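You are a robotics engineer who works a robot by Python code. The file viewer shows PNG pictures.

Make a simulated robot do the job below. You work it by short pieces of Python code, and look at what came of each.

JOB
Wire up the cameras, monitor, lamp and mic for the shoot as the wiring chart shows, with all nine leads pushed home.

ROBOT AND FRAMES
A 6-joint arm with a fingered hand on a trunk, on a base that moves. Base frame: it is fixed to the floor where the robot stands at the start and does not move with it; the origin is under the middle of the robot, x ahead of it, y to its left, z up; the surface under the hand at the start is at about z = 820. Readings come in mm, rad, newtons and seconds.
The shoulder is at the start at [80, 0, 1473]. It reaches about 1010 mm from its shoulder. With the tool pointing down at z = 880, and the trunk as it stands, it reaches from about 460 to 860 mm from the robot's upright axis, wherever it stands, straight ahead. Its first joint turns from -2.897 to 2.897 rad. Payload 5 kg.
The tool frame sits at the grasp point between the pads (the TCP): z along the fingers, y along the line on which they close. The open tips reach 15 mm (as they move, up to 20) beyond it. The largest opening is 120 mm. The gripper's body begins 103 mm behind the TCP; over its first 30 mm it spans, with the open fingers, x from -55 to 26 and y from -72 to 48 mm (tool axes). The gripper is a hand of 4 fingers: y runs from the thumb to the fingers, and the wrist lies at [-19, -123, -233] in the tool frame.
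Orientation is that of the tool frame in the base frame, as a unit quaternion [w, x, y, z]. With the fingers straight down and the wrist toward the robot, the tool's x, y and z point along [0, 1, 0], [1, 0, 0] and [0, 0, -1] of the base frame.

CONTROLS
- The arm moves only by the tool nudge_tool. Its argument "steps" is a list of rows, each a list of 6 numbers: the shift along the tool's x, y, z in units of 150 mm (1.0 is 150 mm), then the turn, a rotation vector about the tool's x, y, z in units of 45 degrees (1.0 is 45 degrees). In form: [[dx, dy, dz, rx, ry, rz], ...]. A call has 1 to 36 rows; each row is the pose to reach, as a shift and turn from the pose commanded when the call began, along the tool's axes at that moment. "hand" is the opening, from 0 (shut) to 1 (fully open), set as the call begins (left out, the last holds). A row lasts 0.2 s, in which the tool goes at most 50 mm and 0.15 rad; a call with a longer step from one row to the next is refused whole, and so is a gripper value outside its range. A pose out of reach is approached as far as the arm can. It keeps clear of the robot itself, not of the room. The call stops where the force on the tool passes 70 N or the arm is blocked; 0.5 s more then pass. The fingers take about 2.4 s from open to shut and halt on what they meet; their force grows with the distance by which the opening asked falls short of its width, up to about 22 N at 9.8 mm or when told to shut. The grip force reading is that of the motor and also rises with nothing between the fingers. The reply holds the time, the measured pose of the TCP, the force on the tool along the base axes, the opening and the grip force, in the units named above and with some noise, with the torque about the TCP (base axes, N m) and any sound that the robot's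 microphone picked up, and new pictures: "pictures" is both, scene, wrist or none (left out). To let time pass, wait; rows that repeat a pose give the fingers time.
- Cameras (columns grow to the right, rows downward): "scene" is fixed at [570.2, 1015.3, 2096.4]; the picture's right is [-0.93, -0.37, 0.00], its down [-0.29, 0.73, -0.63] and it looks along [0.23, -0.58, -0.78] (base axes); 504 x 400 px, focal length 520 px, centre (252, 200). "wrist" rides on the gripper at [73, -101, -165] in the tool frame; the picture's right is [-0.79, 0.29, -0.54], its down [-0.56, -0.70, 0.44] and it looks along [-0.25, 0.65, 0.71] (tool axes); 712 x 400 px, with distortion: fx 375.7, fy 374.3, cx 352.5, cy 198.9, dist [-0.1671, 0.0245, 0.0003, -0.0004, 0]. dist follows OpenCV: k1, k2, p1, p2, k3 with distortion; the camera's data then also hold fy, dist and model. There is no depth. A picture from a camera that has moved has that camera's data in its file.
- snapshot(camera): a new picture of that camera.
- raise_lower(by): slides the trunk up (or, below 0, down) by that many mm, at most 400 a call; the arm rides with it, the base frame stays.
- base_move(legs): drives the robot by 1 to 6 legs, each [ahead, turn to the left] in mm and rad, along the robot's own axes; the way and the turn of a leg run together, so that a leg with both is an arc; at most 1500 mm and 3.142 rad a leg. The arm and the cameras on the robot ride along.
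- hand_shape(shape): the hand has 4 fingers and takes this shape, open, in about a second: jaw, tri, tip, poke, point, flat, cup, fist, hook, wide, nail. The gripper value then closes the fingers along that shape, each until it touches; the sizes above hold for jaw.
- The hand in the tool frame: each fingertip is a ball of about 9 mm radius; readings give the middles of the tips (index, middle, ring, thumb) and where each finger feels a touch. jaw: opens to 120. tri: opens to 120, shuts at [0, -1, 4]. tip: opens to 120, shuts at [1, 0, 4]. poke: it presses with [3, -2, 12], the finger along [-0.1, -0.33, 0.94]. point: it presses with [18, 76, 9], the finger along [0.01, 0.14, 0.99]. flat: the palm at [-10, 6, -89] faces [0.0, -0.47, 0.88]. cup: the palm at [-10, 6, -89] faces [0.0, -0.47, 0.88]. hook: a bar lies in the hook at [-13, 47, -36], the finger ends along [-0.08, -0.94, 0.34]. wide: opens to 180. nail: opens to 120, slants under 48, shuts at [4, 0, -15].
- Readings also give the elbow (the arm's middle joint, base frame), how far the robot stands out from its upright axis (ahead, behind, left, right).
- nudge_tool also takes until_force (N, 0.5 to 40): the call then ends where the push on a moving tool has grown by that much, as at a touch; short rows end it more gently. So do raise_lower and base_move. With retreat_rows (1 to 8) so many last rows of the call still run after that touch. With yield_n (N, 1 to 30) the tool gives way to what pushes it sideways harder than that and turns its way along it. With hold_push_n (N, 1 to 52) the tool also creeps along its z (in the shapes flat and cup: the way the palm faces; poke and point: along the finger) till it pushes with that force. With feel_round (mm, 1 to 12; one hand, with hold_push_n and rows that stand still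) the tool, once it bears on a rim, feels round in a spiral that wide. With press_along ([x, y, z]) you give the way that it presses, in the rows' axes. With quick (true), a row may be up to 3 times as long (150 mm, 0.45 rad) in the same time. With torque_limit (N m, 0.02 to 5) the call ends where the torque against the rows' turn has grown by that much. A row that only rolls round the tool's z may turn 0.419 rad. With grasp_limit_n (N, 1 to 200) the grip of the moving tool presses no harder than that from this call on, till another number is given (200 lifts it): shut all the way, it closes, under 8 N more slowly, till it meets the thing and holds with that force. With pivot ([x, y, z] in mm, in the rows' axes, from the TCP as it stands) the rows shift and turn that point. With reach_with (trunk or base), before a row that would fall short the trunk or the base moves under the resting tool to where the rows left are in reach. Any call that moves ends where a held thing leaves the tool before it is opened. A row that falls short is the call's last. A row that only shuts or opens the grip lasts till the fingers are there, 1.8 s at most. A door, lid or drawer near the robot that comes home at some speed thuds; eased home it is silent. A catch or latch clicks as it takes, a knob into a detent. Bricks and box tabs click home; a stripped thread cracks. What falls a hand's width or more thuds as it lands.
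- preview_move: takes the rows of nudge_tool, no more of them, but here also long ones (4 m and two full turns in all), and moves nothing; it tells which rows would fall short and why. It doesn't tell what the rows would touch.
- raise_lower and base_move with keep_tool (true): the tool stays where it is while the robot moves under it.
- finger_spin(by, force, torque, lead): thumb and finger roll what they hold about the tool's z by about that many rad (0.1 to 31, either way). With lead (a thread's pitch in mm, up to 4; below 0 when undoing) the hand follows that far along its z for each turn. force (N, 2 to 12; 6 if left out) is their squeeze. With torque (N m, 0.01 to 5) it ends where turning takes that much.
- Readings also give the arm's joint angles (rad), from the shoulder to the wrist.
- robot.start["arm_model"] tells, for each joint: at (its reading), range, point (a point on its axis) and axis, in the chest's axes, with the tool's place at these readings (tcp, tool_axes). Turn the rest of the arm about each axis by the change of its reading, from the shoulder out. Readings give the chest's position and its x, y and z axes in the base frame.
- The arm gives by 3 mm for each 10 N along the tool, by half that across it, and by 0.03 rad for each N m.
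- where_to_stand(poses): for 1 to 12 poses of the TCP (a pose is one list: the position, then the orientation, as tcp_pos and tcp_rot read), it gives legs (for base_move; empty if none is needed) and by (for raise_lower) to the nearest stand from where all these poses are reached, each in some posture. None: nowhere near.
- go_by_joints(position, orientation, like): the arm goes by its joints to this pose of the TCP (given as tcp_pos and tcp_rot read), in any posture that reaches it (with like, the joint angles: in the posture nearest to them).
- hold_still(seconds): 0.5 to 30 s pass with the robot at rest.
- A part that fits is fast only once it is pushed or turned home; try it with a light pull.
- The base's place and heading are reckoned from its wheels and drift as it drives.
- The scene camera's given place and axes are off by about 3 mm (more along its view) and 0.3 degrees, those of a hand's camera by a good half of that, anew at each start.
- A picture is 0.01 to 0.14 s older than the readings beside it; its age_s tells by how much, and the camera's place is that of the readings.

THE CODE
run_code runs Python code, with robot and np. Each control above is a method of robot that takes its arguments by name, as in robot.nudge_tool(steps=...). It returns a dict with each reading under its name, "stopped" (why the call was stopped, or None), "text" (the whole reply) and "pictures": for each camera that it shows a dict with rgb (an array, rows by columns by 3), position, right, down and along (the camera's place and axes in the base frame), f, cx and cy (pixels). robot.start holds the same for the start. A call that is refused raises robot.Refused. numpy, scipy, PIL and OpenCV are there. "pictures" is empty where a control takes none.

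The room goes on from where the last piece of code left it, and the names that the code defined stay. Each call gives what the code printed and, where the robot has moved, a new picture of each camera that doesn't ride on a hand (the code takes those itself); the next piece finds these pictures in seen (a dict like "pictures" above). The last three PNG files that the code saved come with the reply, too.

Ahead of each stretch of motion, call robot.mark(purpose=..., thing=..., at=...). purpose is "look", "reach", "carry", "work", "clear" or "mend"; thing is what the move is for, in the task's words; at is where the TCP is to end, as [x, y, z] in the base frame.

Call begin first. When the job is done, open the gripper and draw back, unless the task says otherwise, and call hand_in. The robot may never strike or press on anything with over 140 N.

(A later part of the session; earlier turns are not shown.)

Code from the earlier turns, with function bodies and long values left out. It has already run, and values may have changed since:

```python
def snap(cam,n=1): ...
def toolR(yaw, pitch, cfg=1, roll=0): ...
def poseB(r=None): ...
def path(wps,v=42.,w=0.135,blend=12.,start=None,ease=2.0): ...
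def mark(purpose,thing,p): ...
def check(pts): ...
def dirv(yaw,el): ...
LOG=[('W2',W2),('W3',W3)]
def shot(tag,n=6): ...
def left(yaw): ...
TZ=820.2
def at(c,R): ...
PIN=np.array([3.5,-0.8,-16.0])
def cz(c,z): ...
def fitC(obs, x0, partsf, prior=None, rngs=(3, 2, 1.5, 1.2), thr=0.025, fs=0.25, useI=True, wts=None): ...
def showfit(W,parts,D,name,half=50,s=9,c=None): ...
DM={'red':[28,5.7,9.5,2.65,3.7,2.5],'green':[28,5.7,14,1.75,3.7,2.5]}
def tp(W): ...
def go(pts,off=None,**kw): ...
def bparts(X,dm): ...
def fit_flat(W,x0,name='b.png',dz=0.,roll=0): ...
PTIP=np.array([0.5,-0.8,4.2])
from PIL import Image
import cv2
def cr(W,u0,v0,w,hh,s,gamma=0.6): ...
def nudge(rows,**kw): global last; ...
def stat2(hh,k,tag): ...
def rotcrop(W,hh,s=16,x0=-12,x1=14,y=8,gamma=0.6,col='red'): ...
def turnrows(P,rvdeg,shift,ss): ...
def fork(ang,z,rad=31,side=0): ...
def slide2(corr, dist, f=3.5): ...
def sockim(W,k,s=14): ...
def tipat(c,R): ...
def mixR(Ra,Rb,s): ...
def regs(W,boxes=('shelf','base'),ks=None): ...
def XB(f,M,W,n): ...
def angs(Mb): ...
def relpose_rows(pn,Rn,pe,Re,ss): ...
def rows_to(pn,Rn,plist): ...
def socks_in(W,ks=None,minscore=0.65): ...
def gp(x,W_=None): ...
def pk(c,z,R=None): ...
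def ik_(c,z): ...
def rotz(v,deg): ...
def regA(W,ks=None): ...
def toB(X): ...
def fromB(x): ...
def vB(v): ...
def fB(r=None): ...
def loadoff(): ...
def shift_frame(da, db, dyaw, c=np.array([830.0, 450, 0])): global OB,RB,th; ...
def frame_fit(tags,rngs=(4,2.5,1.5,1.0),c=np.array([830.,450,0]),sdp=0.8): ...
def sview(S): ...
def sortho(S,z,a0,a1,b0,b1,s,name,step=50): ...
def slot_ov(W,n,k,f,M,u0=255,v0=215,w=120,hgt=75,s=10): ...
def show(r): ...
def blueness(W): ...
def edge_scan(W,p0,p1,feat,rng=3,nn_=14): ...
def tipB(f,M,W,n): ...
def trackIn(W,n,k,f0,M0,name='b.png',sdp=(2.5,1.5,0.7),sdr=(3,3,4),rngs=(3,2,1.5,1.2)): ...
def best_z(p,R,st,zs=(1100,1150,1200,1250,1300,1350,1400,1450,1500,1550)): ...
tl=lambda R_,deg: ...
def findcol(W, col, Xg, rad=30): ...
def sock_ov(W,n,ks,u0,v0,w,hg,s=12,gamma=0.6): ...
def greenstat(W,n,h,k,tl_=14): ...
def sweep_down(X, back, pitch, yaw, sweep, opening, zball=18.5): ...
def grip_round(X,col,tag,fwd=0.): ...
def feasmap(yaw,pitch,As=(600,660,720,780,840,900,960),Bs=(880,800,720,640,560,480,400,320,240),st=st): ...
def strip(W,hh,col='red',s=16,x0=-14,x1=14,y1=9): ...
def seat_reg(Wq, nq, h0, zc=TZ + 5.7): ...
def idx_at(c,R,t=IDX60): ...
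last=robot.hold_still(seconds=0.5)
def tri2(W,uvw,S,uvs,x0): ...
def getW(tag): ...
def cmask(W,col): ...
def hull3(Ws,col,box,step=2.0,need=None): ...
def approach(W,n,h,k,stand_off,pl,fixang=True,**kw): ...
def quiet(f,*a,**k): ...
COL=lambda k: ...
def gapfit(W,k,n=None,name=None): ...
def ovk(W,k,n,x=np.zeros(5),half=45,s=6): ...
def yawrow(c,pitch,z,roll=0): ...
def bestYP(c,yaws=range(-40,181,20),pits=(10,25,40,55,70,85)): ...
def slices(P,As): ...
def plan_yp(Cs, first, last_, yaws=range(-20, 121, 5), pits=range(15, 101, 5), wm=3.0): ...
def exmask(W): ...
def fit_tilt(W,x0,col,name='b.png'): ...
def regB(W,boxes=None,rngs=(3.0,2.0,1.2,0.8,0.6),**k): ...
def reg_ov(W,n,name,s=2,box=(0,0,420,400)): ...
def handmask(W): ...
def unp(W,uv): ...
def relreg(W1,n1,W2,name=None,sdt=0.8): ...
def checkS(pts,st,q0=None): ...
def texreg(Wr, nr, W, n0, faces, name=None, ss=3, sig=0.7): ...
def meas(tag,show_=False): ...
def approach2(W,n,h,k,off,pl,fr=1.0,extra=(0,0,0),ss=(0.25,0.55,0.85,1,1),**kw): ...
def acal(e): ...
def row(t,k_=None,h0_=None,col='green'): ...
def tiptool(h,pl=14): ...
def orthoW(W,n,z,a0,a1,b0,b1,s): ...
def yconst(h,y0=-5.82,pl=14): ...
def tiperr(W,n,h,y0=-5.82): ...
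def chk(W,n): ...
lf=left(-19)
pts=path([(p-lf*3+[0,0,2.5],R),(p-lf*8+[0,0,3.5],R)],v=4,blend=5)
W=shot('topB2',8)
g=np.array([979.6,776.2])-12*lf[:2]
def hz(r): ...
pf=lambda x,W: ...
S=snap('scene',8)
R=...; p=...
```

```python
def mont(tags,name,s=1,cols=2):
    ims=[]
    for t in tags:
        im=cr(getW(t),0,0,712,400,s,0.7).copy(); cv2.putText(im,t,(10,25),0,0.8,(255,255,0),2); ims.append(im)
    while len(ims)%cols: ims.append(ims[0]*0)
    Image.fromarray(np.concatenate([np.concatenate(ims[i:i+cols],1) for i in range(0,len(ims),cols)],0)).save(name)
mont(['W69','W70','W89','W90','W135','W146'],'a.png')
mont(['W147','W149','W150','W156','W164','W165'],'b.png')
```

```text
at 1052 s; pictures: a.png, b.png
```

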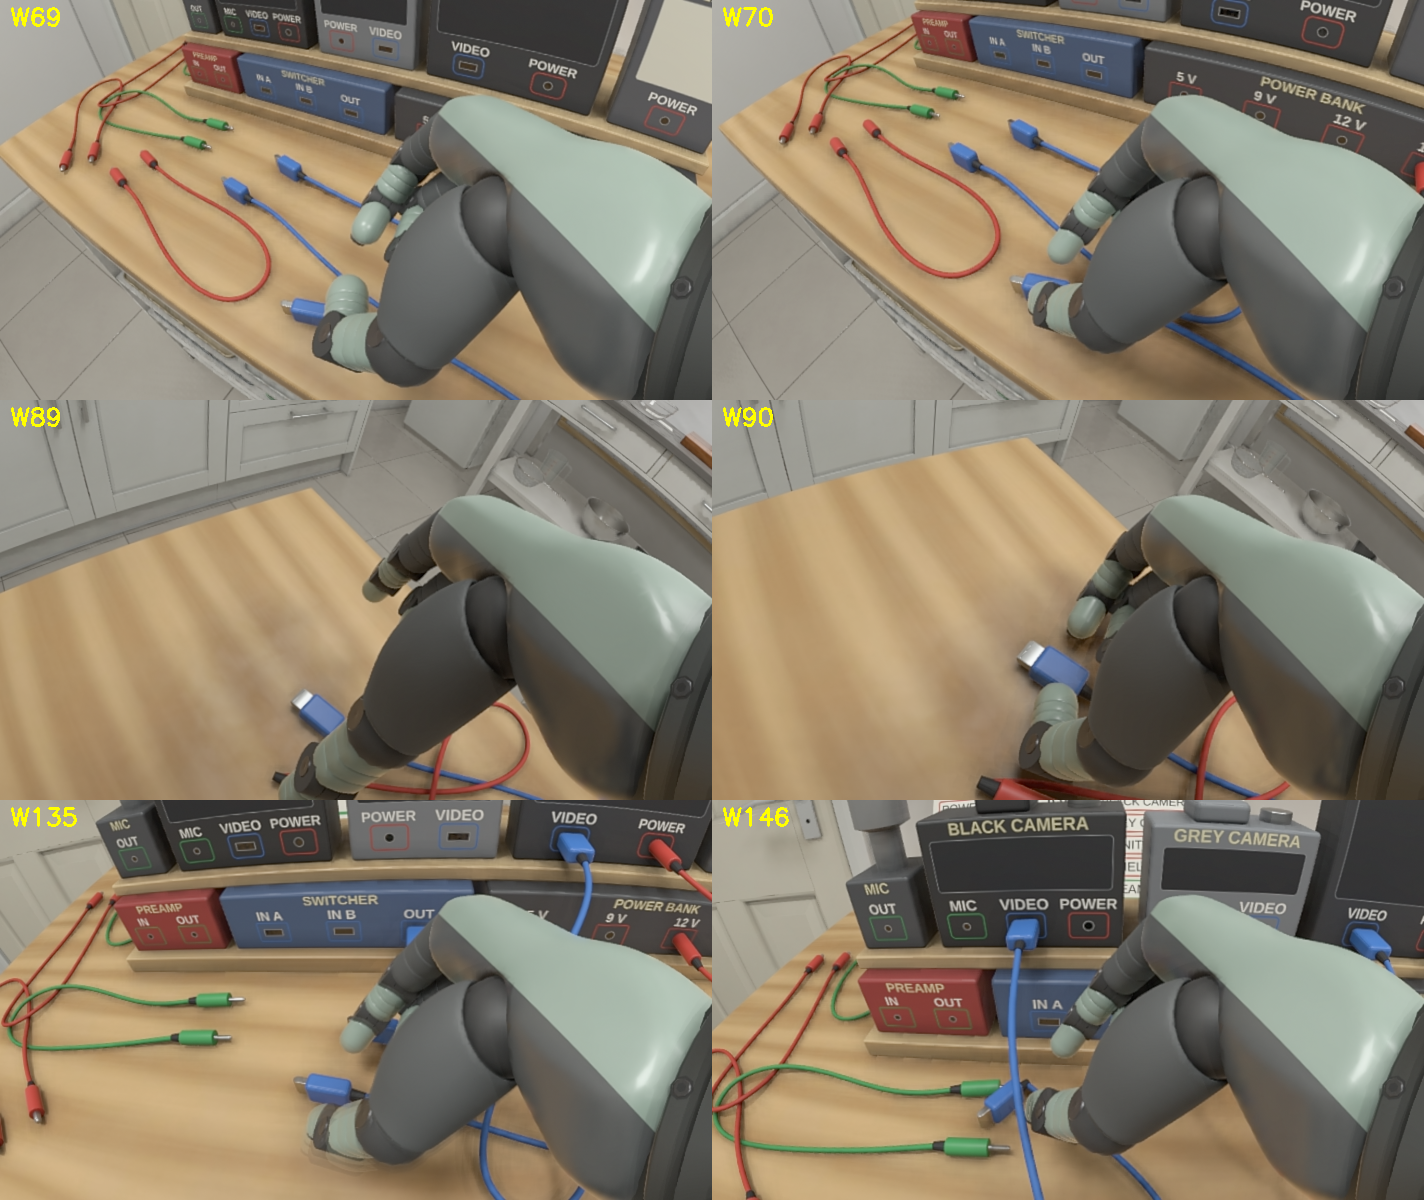

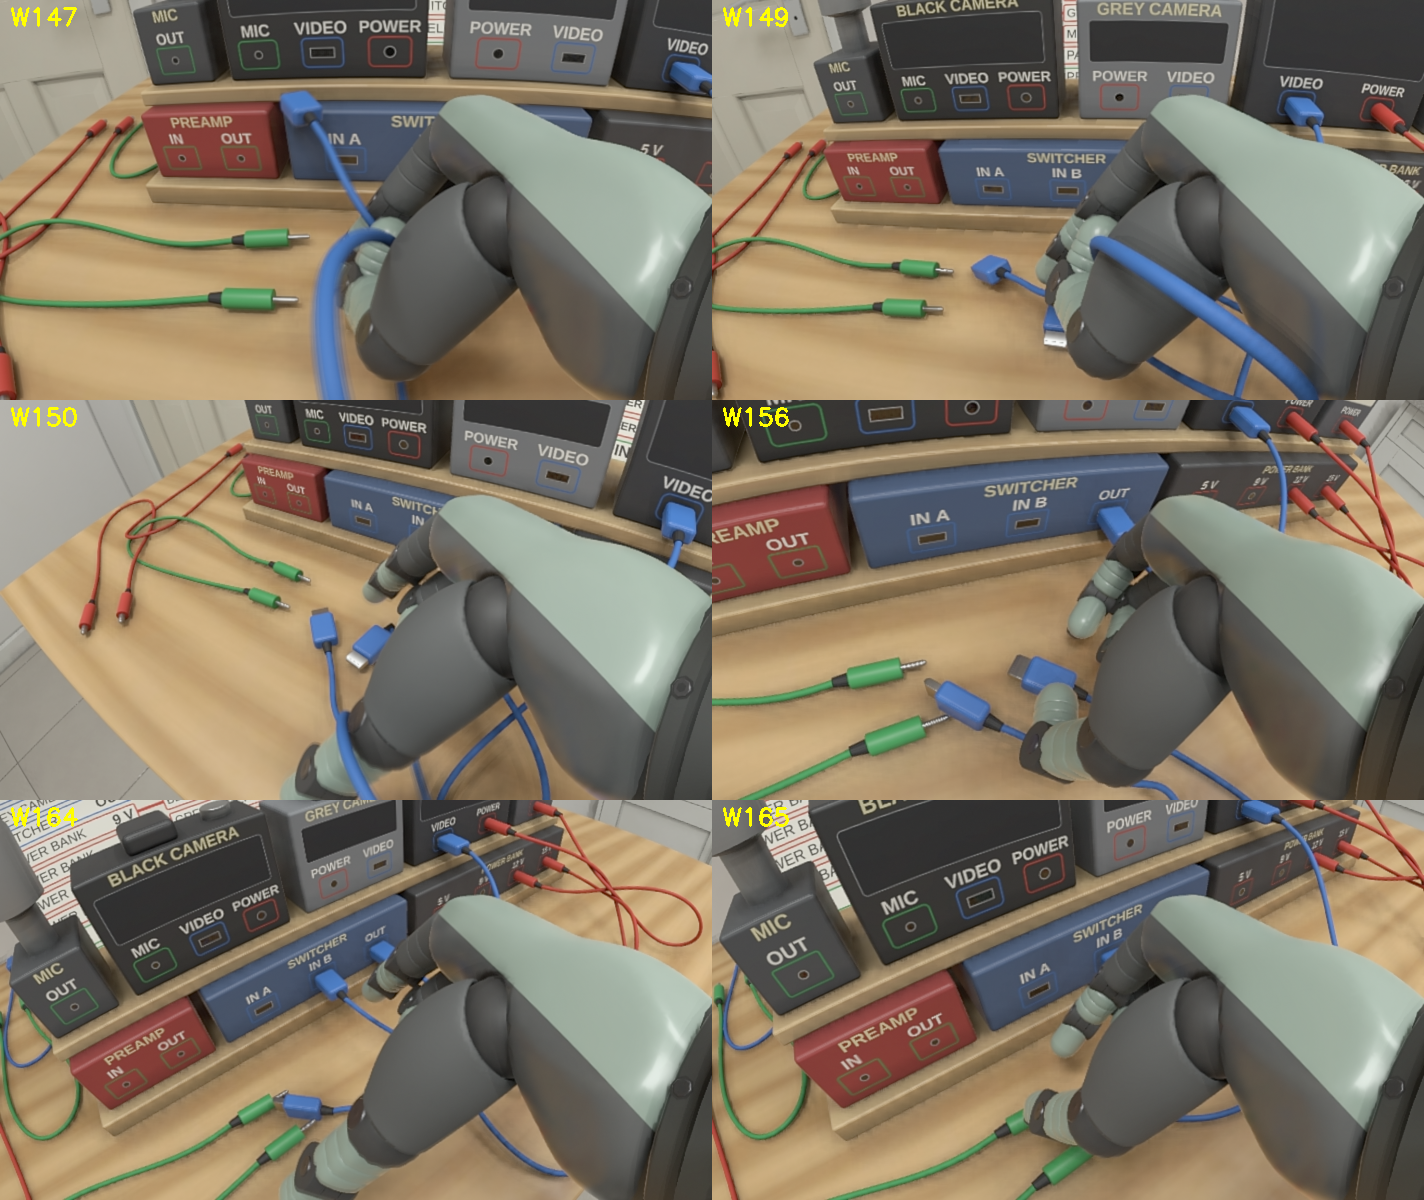

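```python
W=shot('topB3',8)
Image.fromarray(cr(W,200,130,280,240,4,0.6)).save('a.png')
for r0 in (115,135,155,180):
    x,e,D,sd=fitC([W],np.r_[977,768,-19,r0,0],pf,prior=lambda x:np.r_[(x[3]-r0)/30,x[4]/0.3],wts=(1,.6,.3),useI=False,rngs=(9,6,4,3,2,1.5)); print(x.round(1),round(e,3),sd.round(1))
showfit(W,pf(x,W),D,'b.png',s=9)
```

```text
[977.6 768.5 -19.2 122.4   0. ] 0.295 [0.1 0.2 0.5 5.  0.2]
[977.6 768.4 -19.3 123.1   0. ] 0.296 [0.1 0.2 0.6 5.7 0.2]
[977.  766.6 -19.1 171.3   0.3] 0.341 [0.2 0.5 0.5 9.4 0.9]
[977.  766.7 -19.1 171.9   0.3] 0.34 [0.2 0.5 0.5 9.6 1.2]
at 1052 s; pictures: a.png, b.png
```

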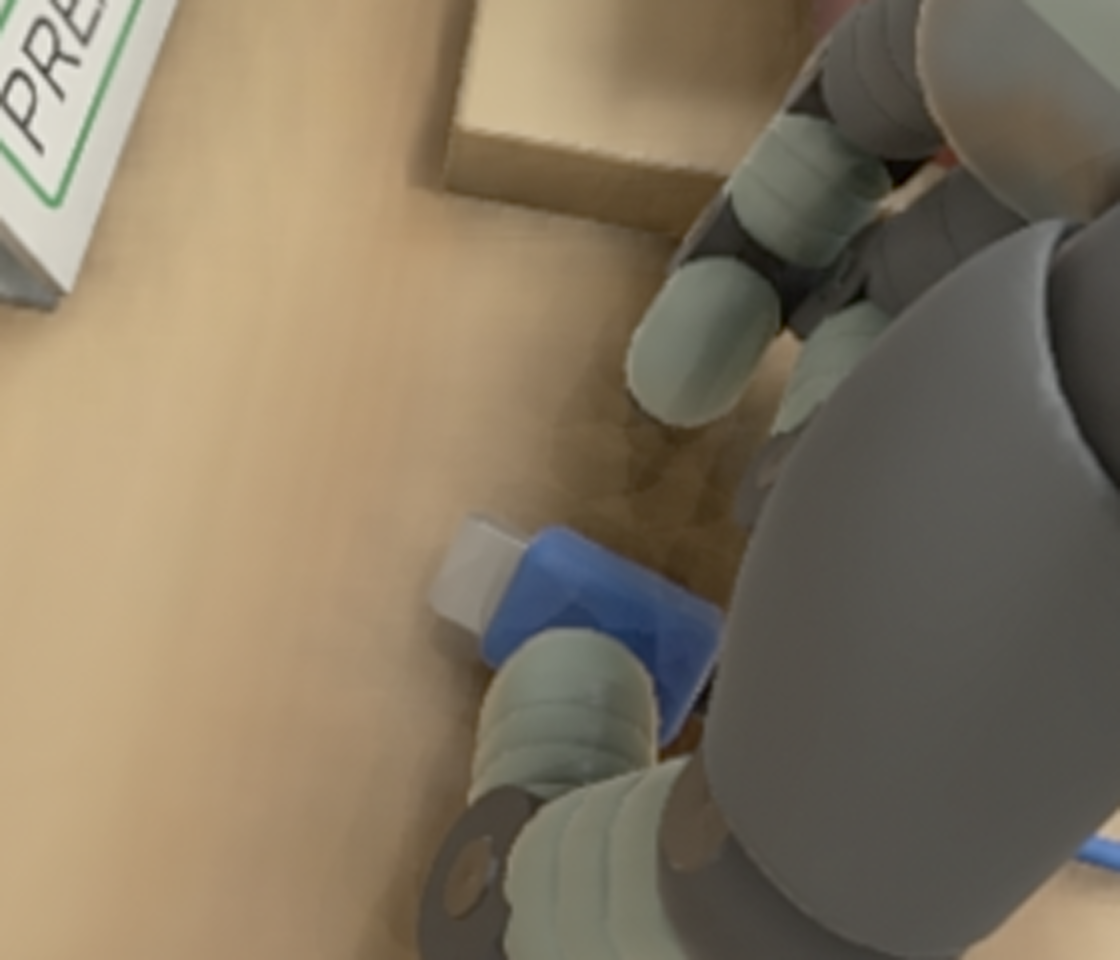

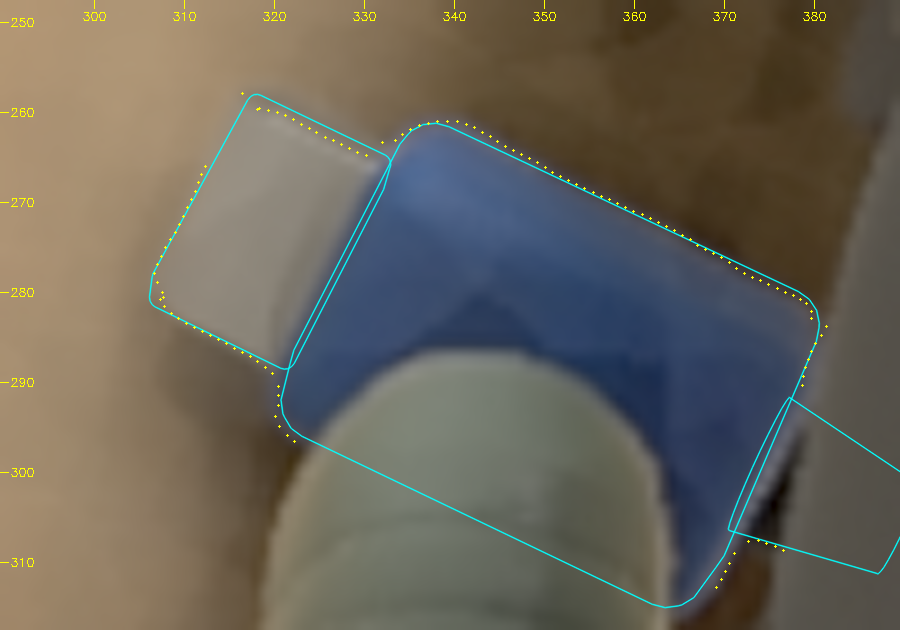

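```python
p,R=poseB(); lf=left(-19)
pts=path([(p-lf*3+[0,0,1.0],R),(p-lf*7+[0,0,2.0],R)],v=2.5,blend=4)
go(pts+[pts[-1]],hand=22/120)
W=shot('topB4',8); p,R=tp(W); print([(p+R@np.array(last['fingertips'][i])).round(1) for i in (0,3)])
Image.fromarray(cr(W,200,130,280,240,4,0.6)).save('a.png')
for r0 in (135,155,180):
    x,e,D,sd=fitC([W],np.r_[974,760,-20,r0,0],pf,prior=lambda x:np.r_[(x[3]-r0)/30,x[4]/0.3],wts=(1,.6,.3),useI=False,rngs=(12,9,6,4,3,2,1.5)); print(x.round(1),round(e,3),sd.round(1))
showfit(W,pf(x,W),D,'b.png',s=9)
```

```text
t 1053.1 p [961.4 753.3 826.5] F [0.2 0.1 1. ] w 22.8 gf 0.1 stop 
   | touch: [-, -, -, [-2.0, -16.2, -6.9]]
[array([954.8, 734.1, 842. ]), array([962.4, 774.5, 843.5])]
[971.6 758.4 -22.4 197.6   0. ] 0.121 [0.1 0.1 0.4 1.6 0.2]
[971.4 759.1 -22.2 145.3   0. ] 0.083 [0.1 0.1 0.4 1.6 0.2]
[971.6 758.4 -22.4 197.6   0. ] 0.12 [0.1 0.1 0.4 1.6 0.2]
at 1053 s; pictures: scene, a.png, b.png
```

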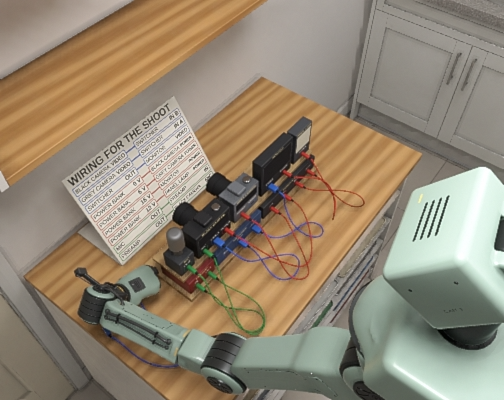

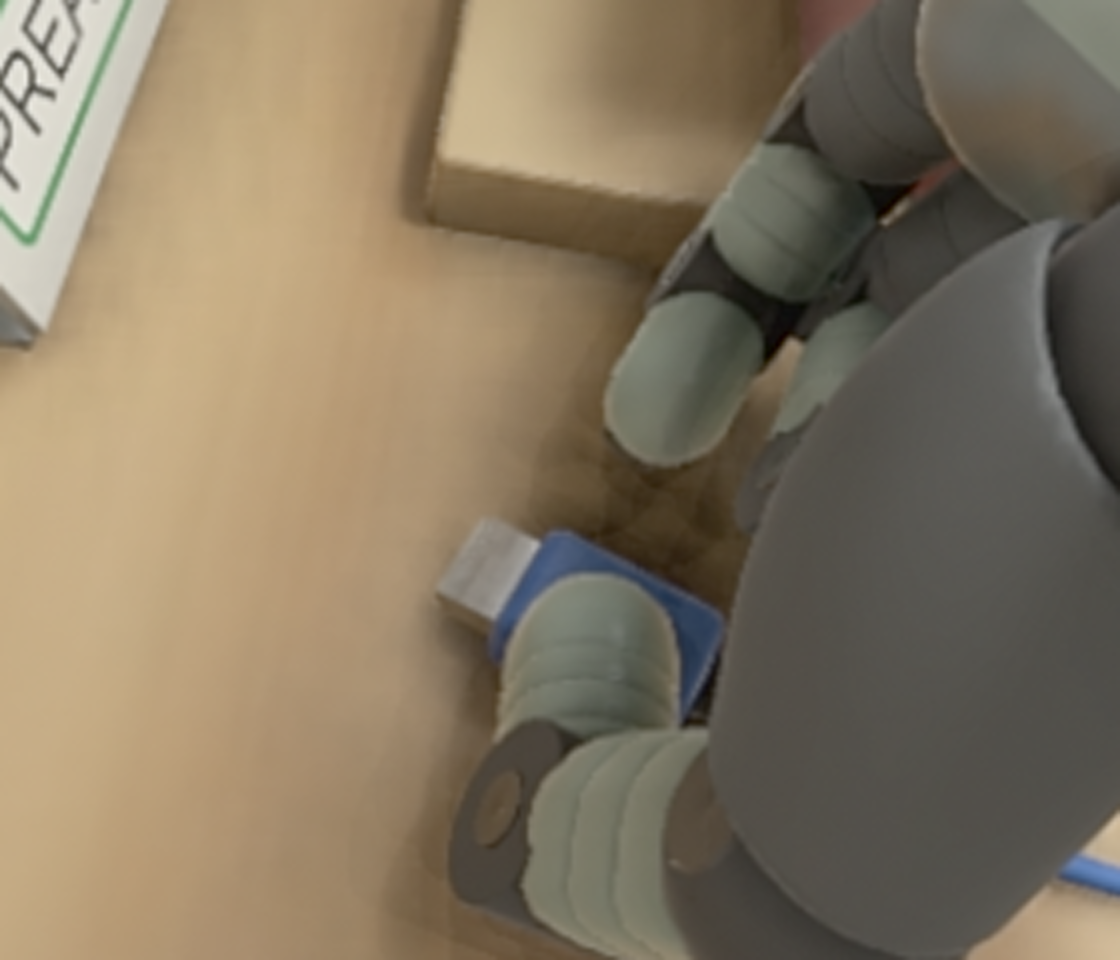

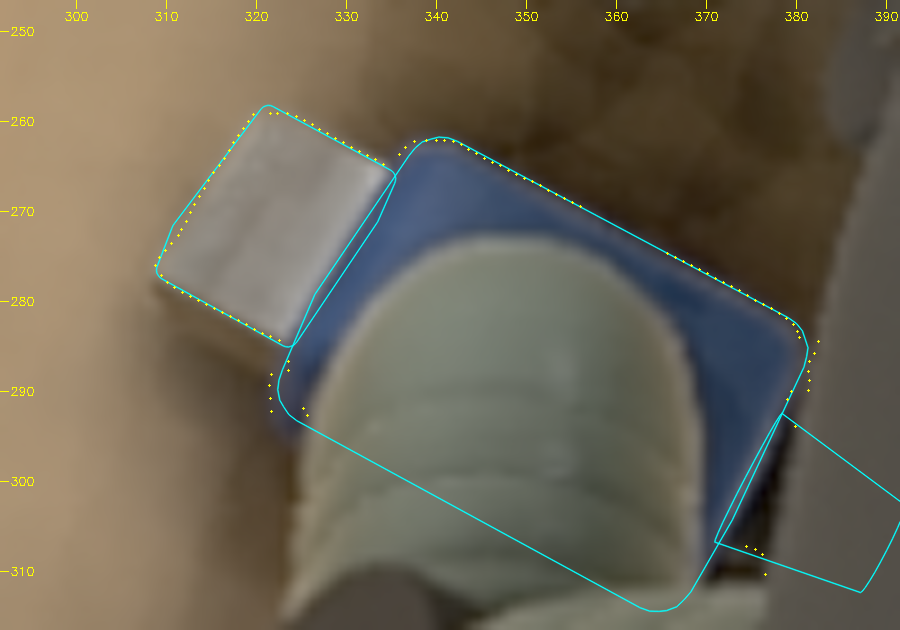

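```python
p,R=poseB(); c0=p+R@PIN; yw=-22; Rb=toolR(yw-4,22); cb=np.array([971,757.5,0])-22*dirv(yw,0)
pts=path([at(c0+[0,0.5,5],R),at(cz(cb,c0[2]+4),Rb)],v=5,w=0.07,blend=5); check(pts)
mark('reach','blue plug for SWITCHER IN A',at(cz(cb,TZ+9),Rb)[0])
go(pts[:2]); 
go(path([at(cz(cb,c0[2]+2),Rb)],v=7,w=0.09,blend=5),hand=33/120)
W=shot('topB5',8); p,R=tp(W); print([(p+R@np.array(last['fingertips'][i])).round(1) for i in (0,3)])
Image.fromarray(cr(W,200,130,280,240,4,0.6)).save('a.png')
Xf=fit_flat(W,[971,757.5,-22])
```

```text
n 5 qmin [-0.23  0.59  0.81 -0.74 -1.68  2.14] qmax [-0.2   0.7   1.   -0.72 -1.58  2.38] nan 0 maxstep 0.07
t 1053.9 p [959.9 755.7 831.7] F [ 1.1 -0.1  0.5] w 23.0 gf 0.1 stop 
t 1055.0 p [952.8 763.9 829.1] F [-0.1  0.3  0. ] w 32.6 gf 0.0 stop 
[array([940.1, 742.5, 844.3]), array([961.5, 789. , 845. ])]
[976.131 767.488 -18.004  -0.817] 0.33 105
flat [976.  767.7 825.7 -19.4  -0.1   0.1] 0.2
at 1055 s; pictures: scene, a.png, b.png
```

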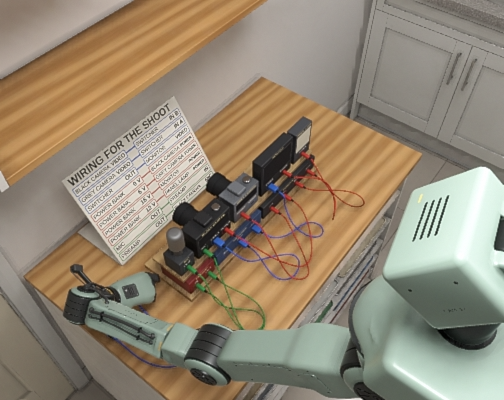

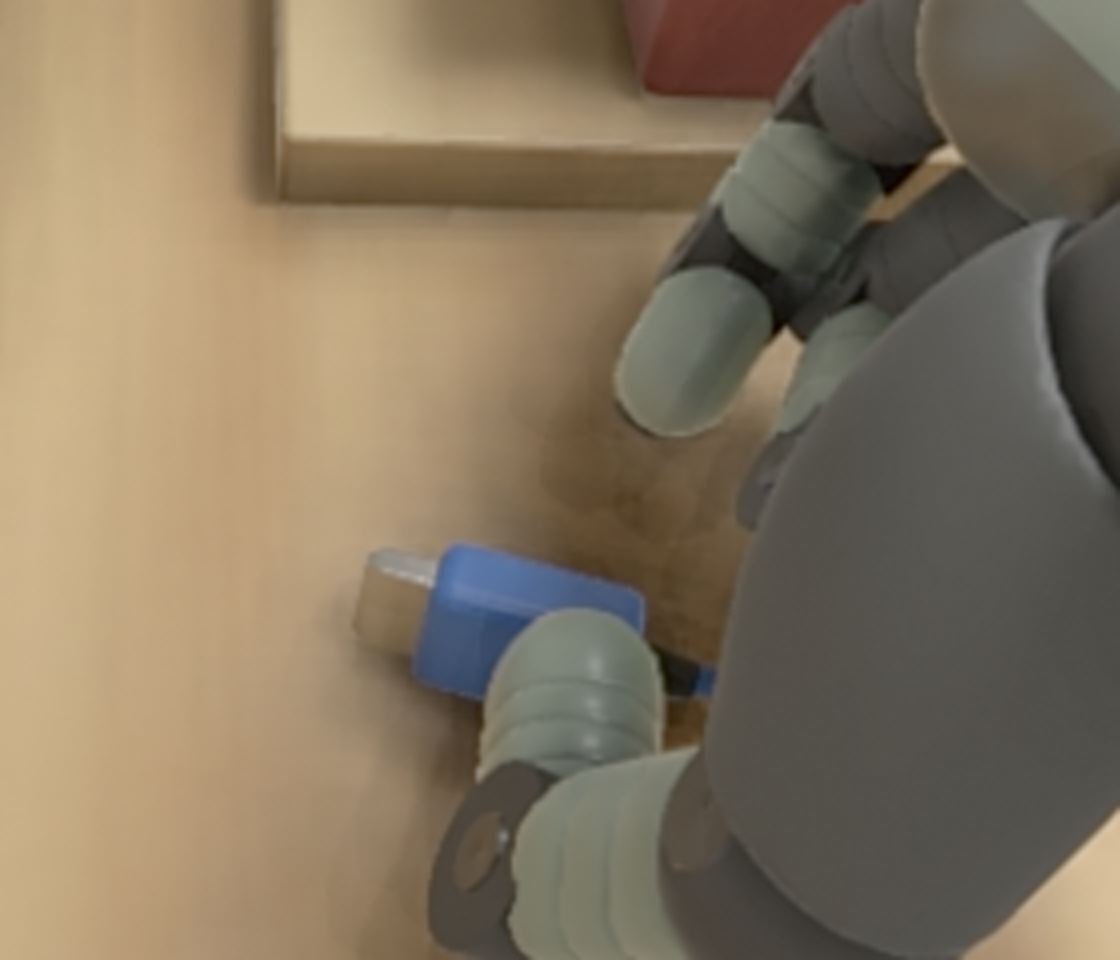

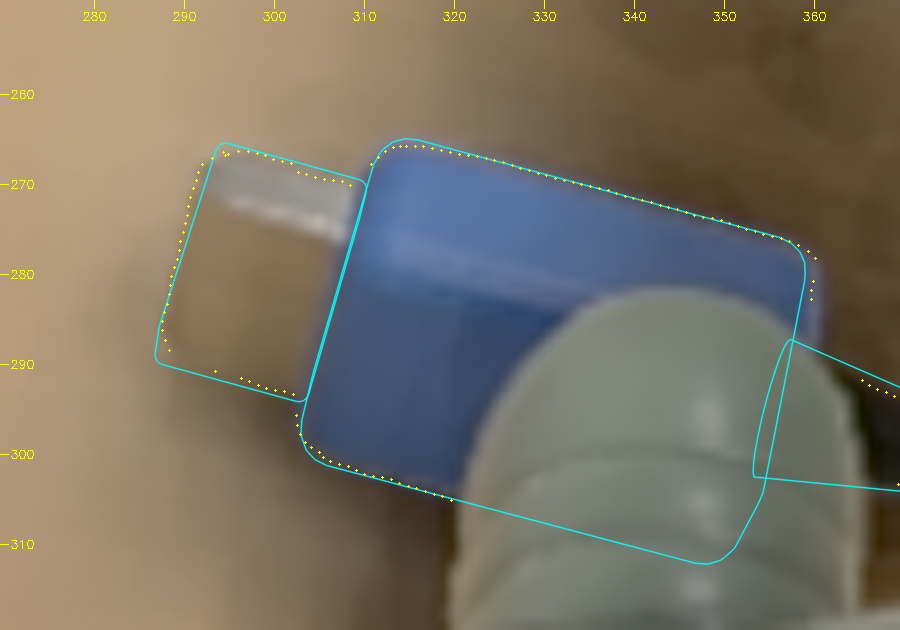

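```python
for i,(t,w) in enumerate(LOG[:60]):
    try:
        r=w['r']; p,R=tp(w); pin=p+R@(PIN if r.get('shape')=='nail' else PTIP)
        print(i,t,pin.round(0).astype(int).tolist(),'r',int(np.degrees(np.arcsin(-R[2,1]))),'p',int(np.degrees(np.arccos(-R[2,2]))),r.get('shape'),r['width'],r['finger_force'],int(r['clock']))
    except Exception as e: print(i,t,'err')
def mont2(ix,name,cols=3,s=0.66):
    ims=[]
    for i in ix:
        im=cv2.resize(cr(LOG[i][1],0,0,712,400,1,0.7),None,fx=s,fy=s,interpolation=cv2.INTER_AREA).copy(); cv2.putText(im,str(i),(10,25),0,0.8,(255,255,0),2); ims.append(im)
    while len(ims)%cols: ims.append(ims[0]*0)
    Image.fromarray(np.concatenate([np.concatenate(ims[i:i+cols],1) for i in range(0,len(ims),cols)],0)).save(name)
mont2(range(0,15),'a.png'); mont2(range(15,30),'b.png'); mont2(range(30,45),'c.png')
```

```text
0 W2 err
1 W3 [651, 308, 922] r 0 p 45 tip 27.0 0.1 13
2 W4 [739, 291, 848] r 0 p 39 tip 27.6 0.0 15
3 W5 [739, 291, 848] r 0 p 39 tip 27.6 0.1 15
4 W6 [736, 289, 832] r 0 p 39 tip 27.8 0.0 17
5 W7 [736, 290, 835] r 0 p 39 tip 2.0 5.0 19
6 W8 [735, 302, 878] r 0 p 25 nail 112.7 0.1 21
7 W9 [735, 302, 878] r 0 p 25 nail 25.2 0.0 24
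8 W10 [731, 295, 836] r 0 p 39 nail 24.6 0.0 26
9 W11 [736, 295, 836] r 0 p 40 nail 24.9 0.1 28
10 W12 [738, 293, 837] r 0 p 40 nail 23.1 0.0 29
11 W13 [691, 305, 846] r 0 p 40 nail 24.3 0.2 31
12 W14 [595, 293, 888] r 0 p 22 nail 60.0 0.1 34
13 W15 [573, 294, 858] r 0 p 21 nail 60.0 0.1 36
14 W16 [560, 291, 861] r 0 p 21 nail 60.2 0.0 37
15 W17 [543, 283, 857] r 0 p 21 nail 59.7 0.1 39
16 W18 [660, 316, 855] r 0 p 21 nail 33.1 0.0 42
17 W19 [624, 308, 849] r 0 p 21 nail 26.1 0.1 45
18 W20 [629, 309, 846] r 0 p 21 nail 26.9 0.1 46
19 W21 [627, 308, 846] r 0 p 21 nail 47.0 0.0 47
20 W22 [614, 304, 847] r 0 p 21 nail 47.7 0.0 49
21 W23 [656, 316, 849] r 0 p 22 nail 32.2 0.0 50
22 W24 [660, 314, 837] r -12 p 25 nail 32.2 0.1 52
23 W25 [660, 314, 837] r -12 p 25 nail 15.1 3.5 54
24 W26 [661, 315, 836] r -7 p 23 nail 14.7 2.9 55
25 W27 [661, 314, 835] r 1 p 21 nail 15.1 2.9 56
26 W28 [663, 313, 831] r 0 p 21 nail 9.5 3.1 58
27 W29 [655, 357, 910] r 83 p 95 nail 3.7 5.6 64
28 W30 [652, 353, 917] r 85 p 94 nail 3.5 10.6 71
29 W30 [589, 292, 1363] r 13 p 99 nail 3.1 10.2 88
30 W31 [736, -94, 861] r 55 p 58 nail 2.2 9.4 105
31 W32 [714, -103, 888] r 55 p 57 nail 31.6 0.2 107
32 W33 [680, 359, 862] r 0 p 21 nail 31.8 0.1 111
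33 W34 [700, 350, 835] r 0 p 18 nail 6.7 6.1 115
34 W35 [626, 337, 837] r 0 p 17 nail 6.0 6.2 117
35 W36 [640, 339, 848] r 18 p 28 nail 21.8 0.1 119
36 W37 [636, 336, 845] r 17 p 28 nail 21.8 0.0 120
37 W38 [621, 335, 844] r 17 p 28 nail 14.8 0.0 122
38 W39 [630, 336, 847] r 17 p 28 nail 14.9 0.1 124
39 W40 [621, 337, 844] r 18 p 28 nail 14.6 0.1 125
40 W41 [633, 334, 850] r 16 p 26 tip 16.8 0.1 130
41 W42 [631, 334, 843] r 16 p 26 tip 17.4 0.0 132
42 W43 [620, 334, 842] r 16 p 26 tip 16.4 0.1 134
43 W44 [614, 334, 836] r 15 p 26 tip 16.4 0.0 135
44 W45 [629, 336, 843] r 12 p 25 tip 21.6 0.0 138
45 W46 [614, 332, 837] r 12 p 25 tip 22.0 0.1 141
46 W47 [635, 336, 852] r -2 p 21 tip 21.9 0.1 143
47 W48 [635, 335, 842] r 16 p 27 tip 21.7 0.0 145
48 W49 [616, 332, 838] r 16 p 27 tip 22.7 0.0 148
49 W50 [613, 330, 836] r 16 p 27 tip 23.4 0.1 152
50 W51 [692, 308, 873] r 0 p 45 nail 24.8 0.1 160
51 W52 [664, 302, 836] r 0 p 44 nail 24.8 0.1 162
52 W53 [675, 303, 831] r 0 p 45 nail 5.0 5.2 165
53 W54 [674, 301, 864] r 0 p 45 nail 4.0 3.4 166
54 W55 [628, 216, 862] r 0 p 30 nail 0.0 3.0 170
55 W56 [628, 216, 862] r 0 p 30 nail 0.0 3.0 170
56 W56b [628, 216, 862] r 0 p 30 nail 0.0 3.0 170
57 W57 [646, 231, 864] r 0 p 15 nail 24.0 0.0 177
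58 W58 [647, 225, 831] r 0 p 15 nail 24.9 0.2 180
59 W59 [647, 225, 831] r 0 p 15 nail 4.8 5.2 182
at 1055 s; pictures: a.png, b.png, c.png
```

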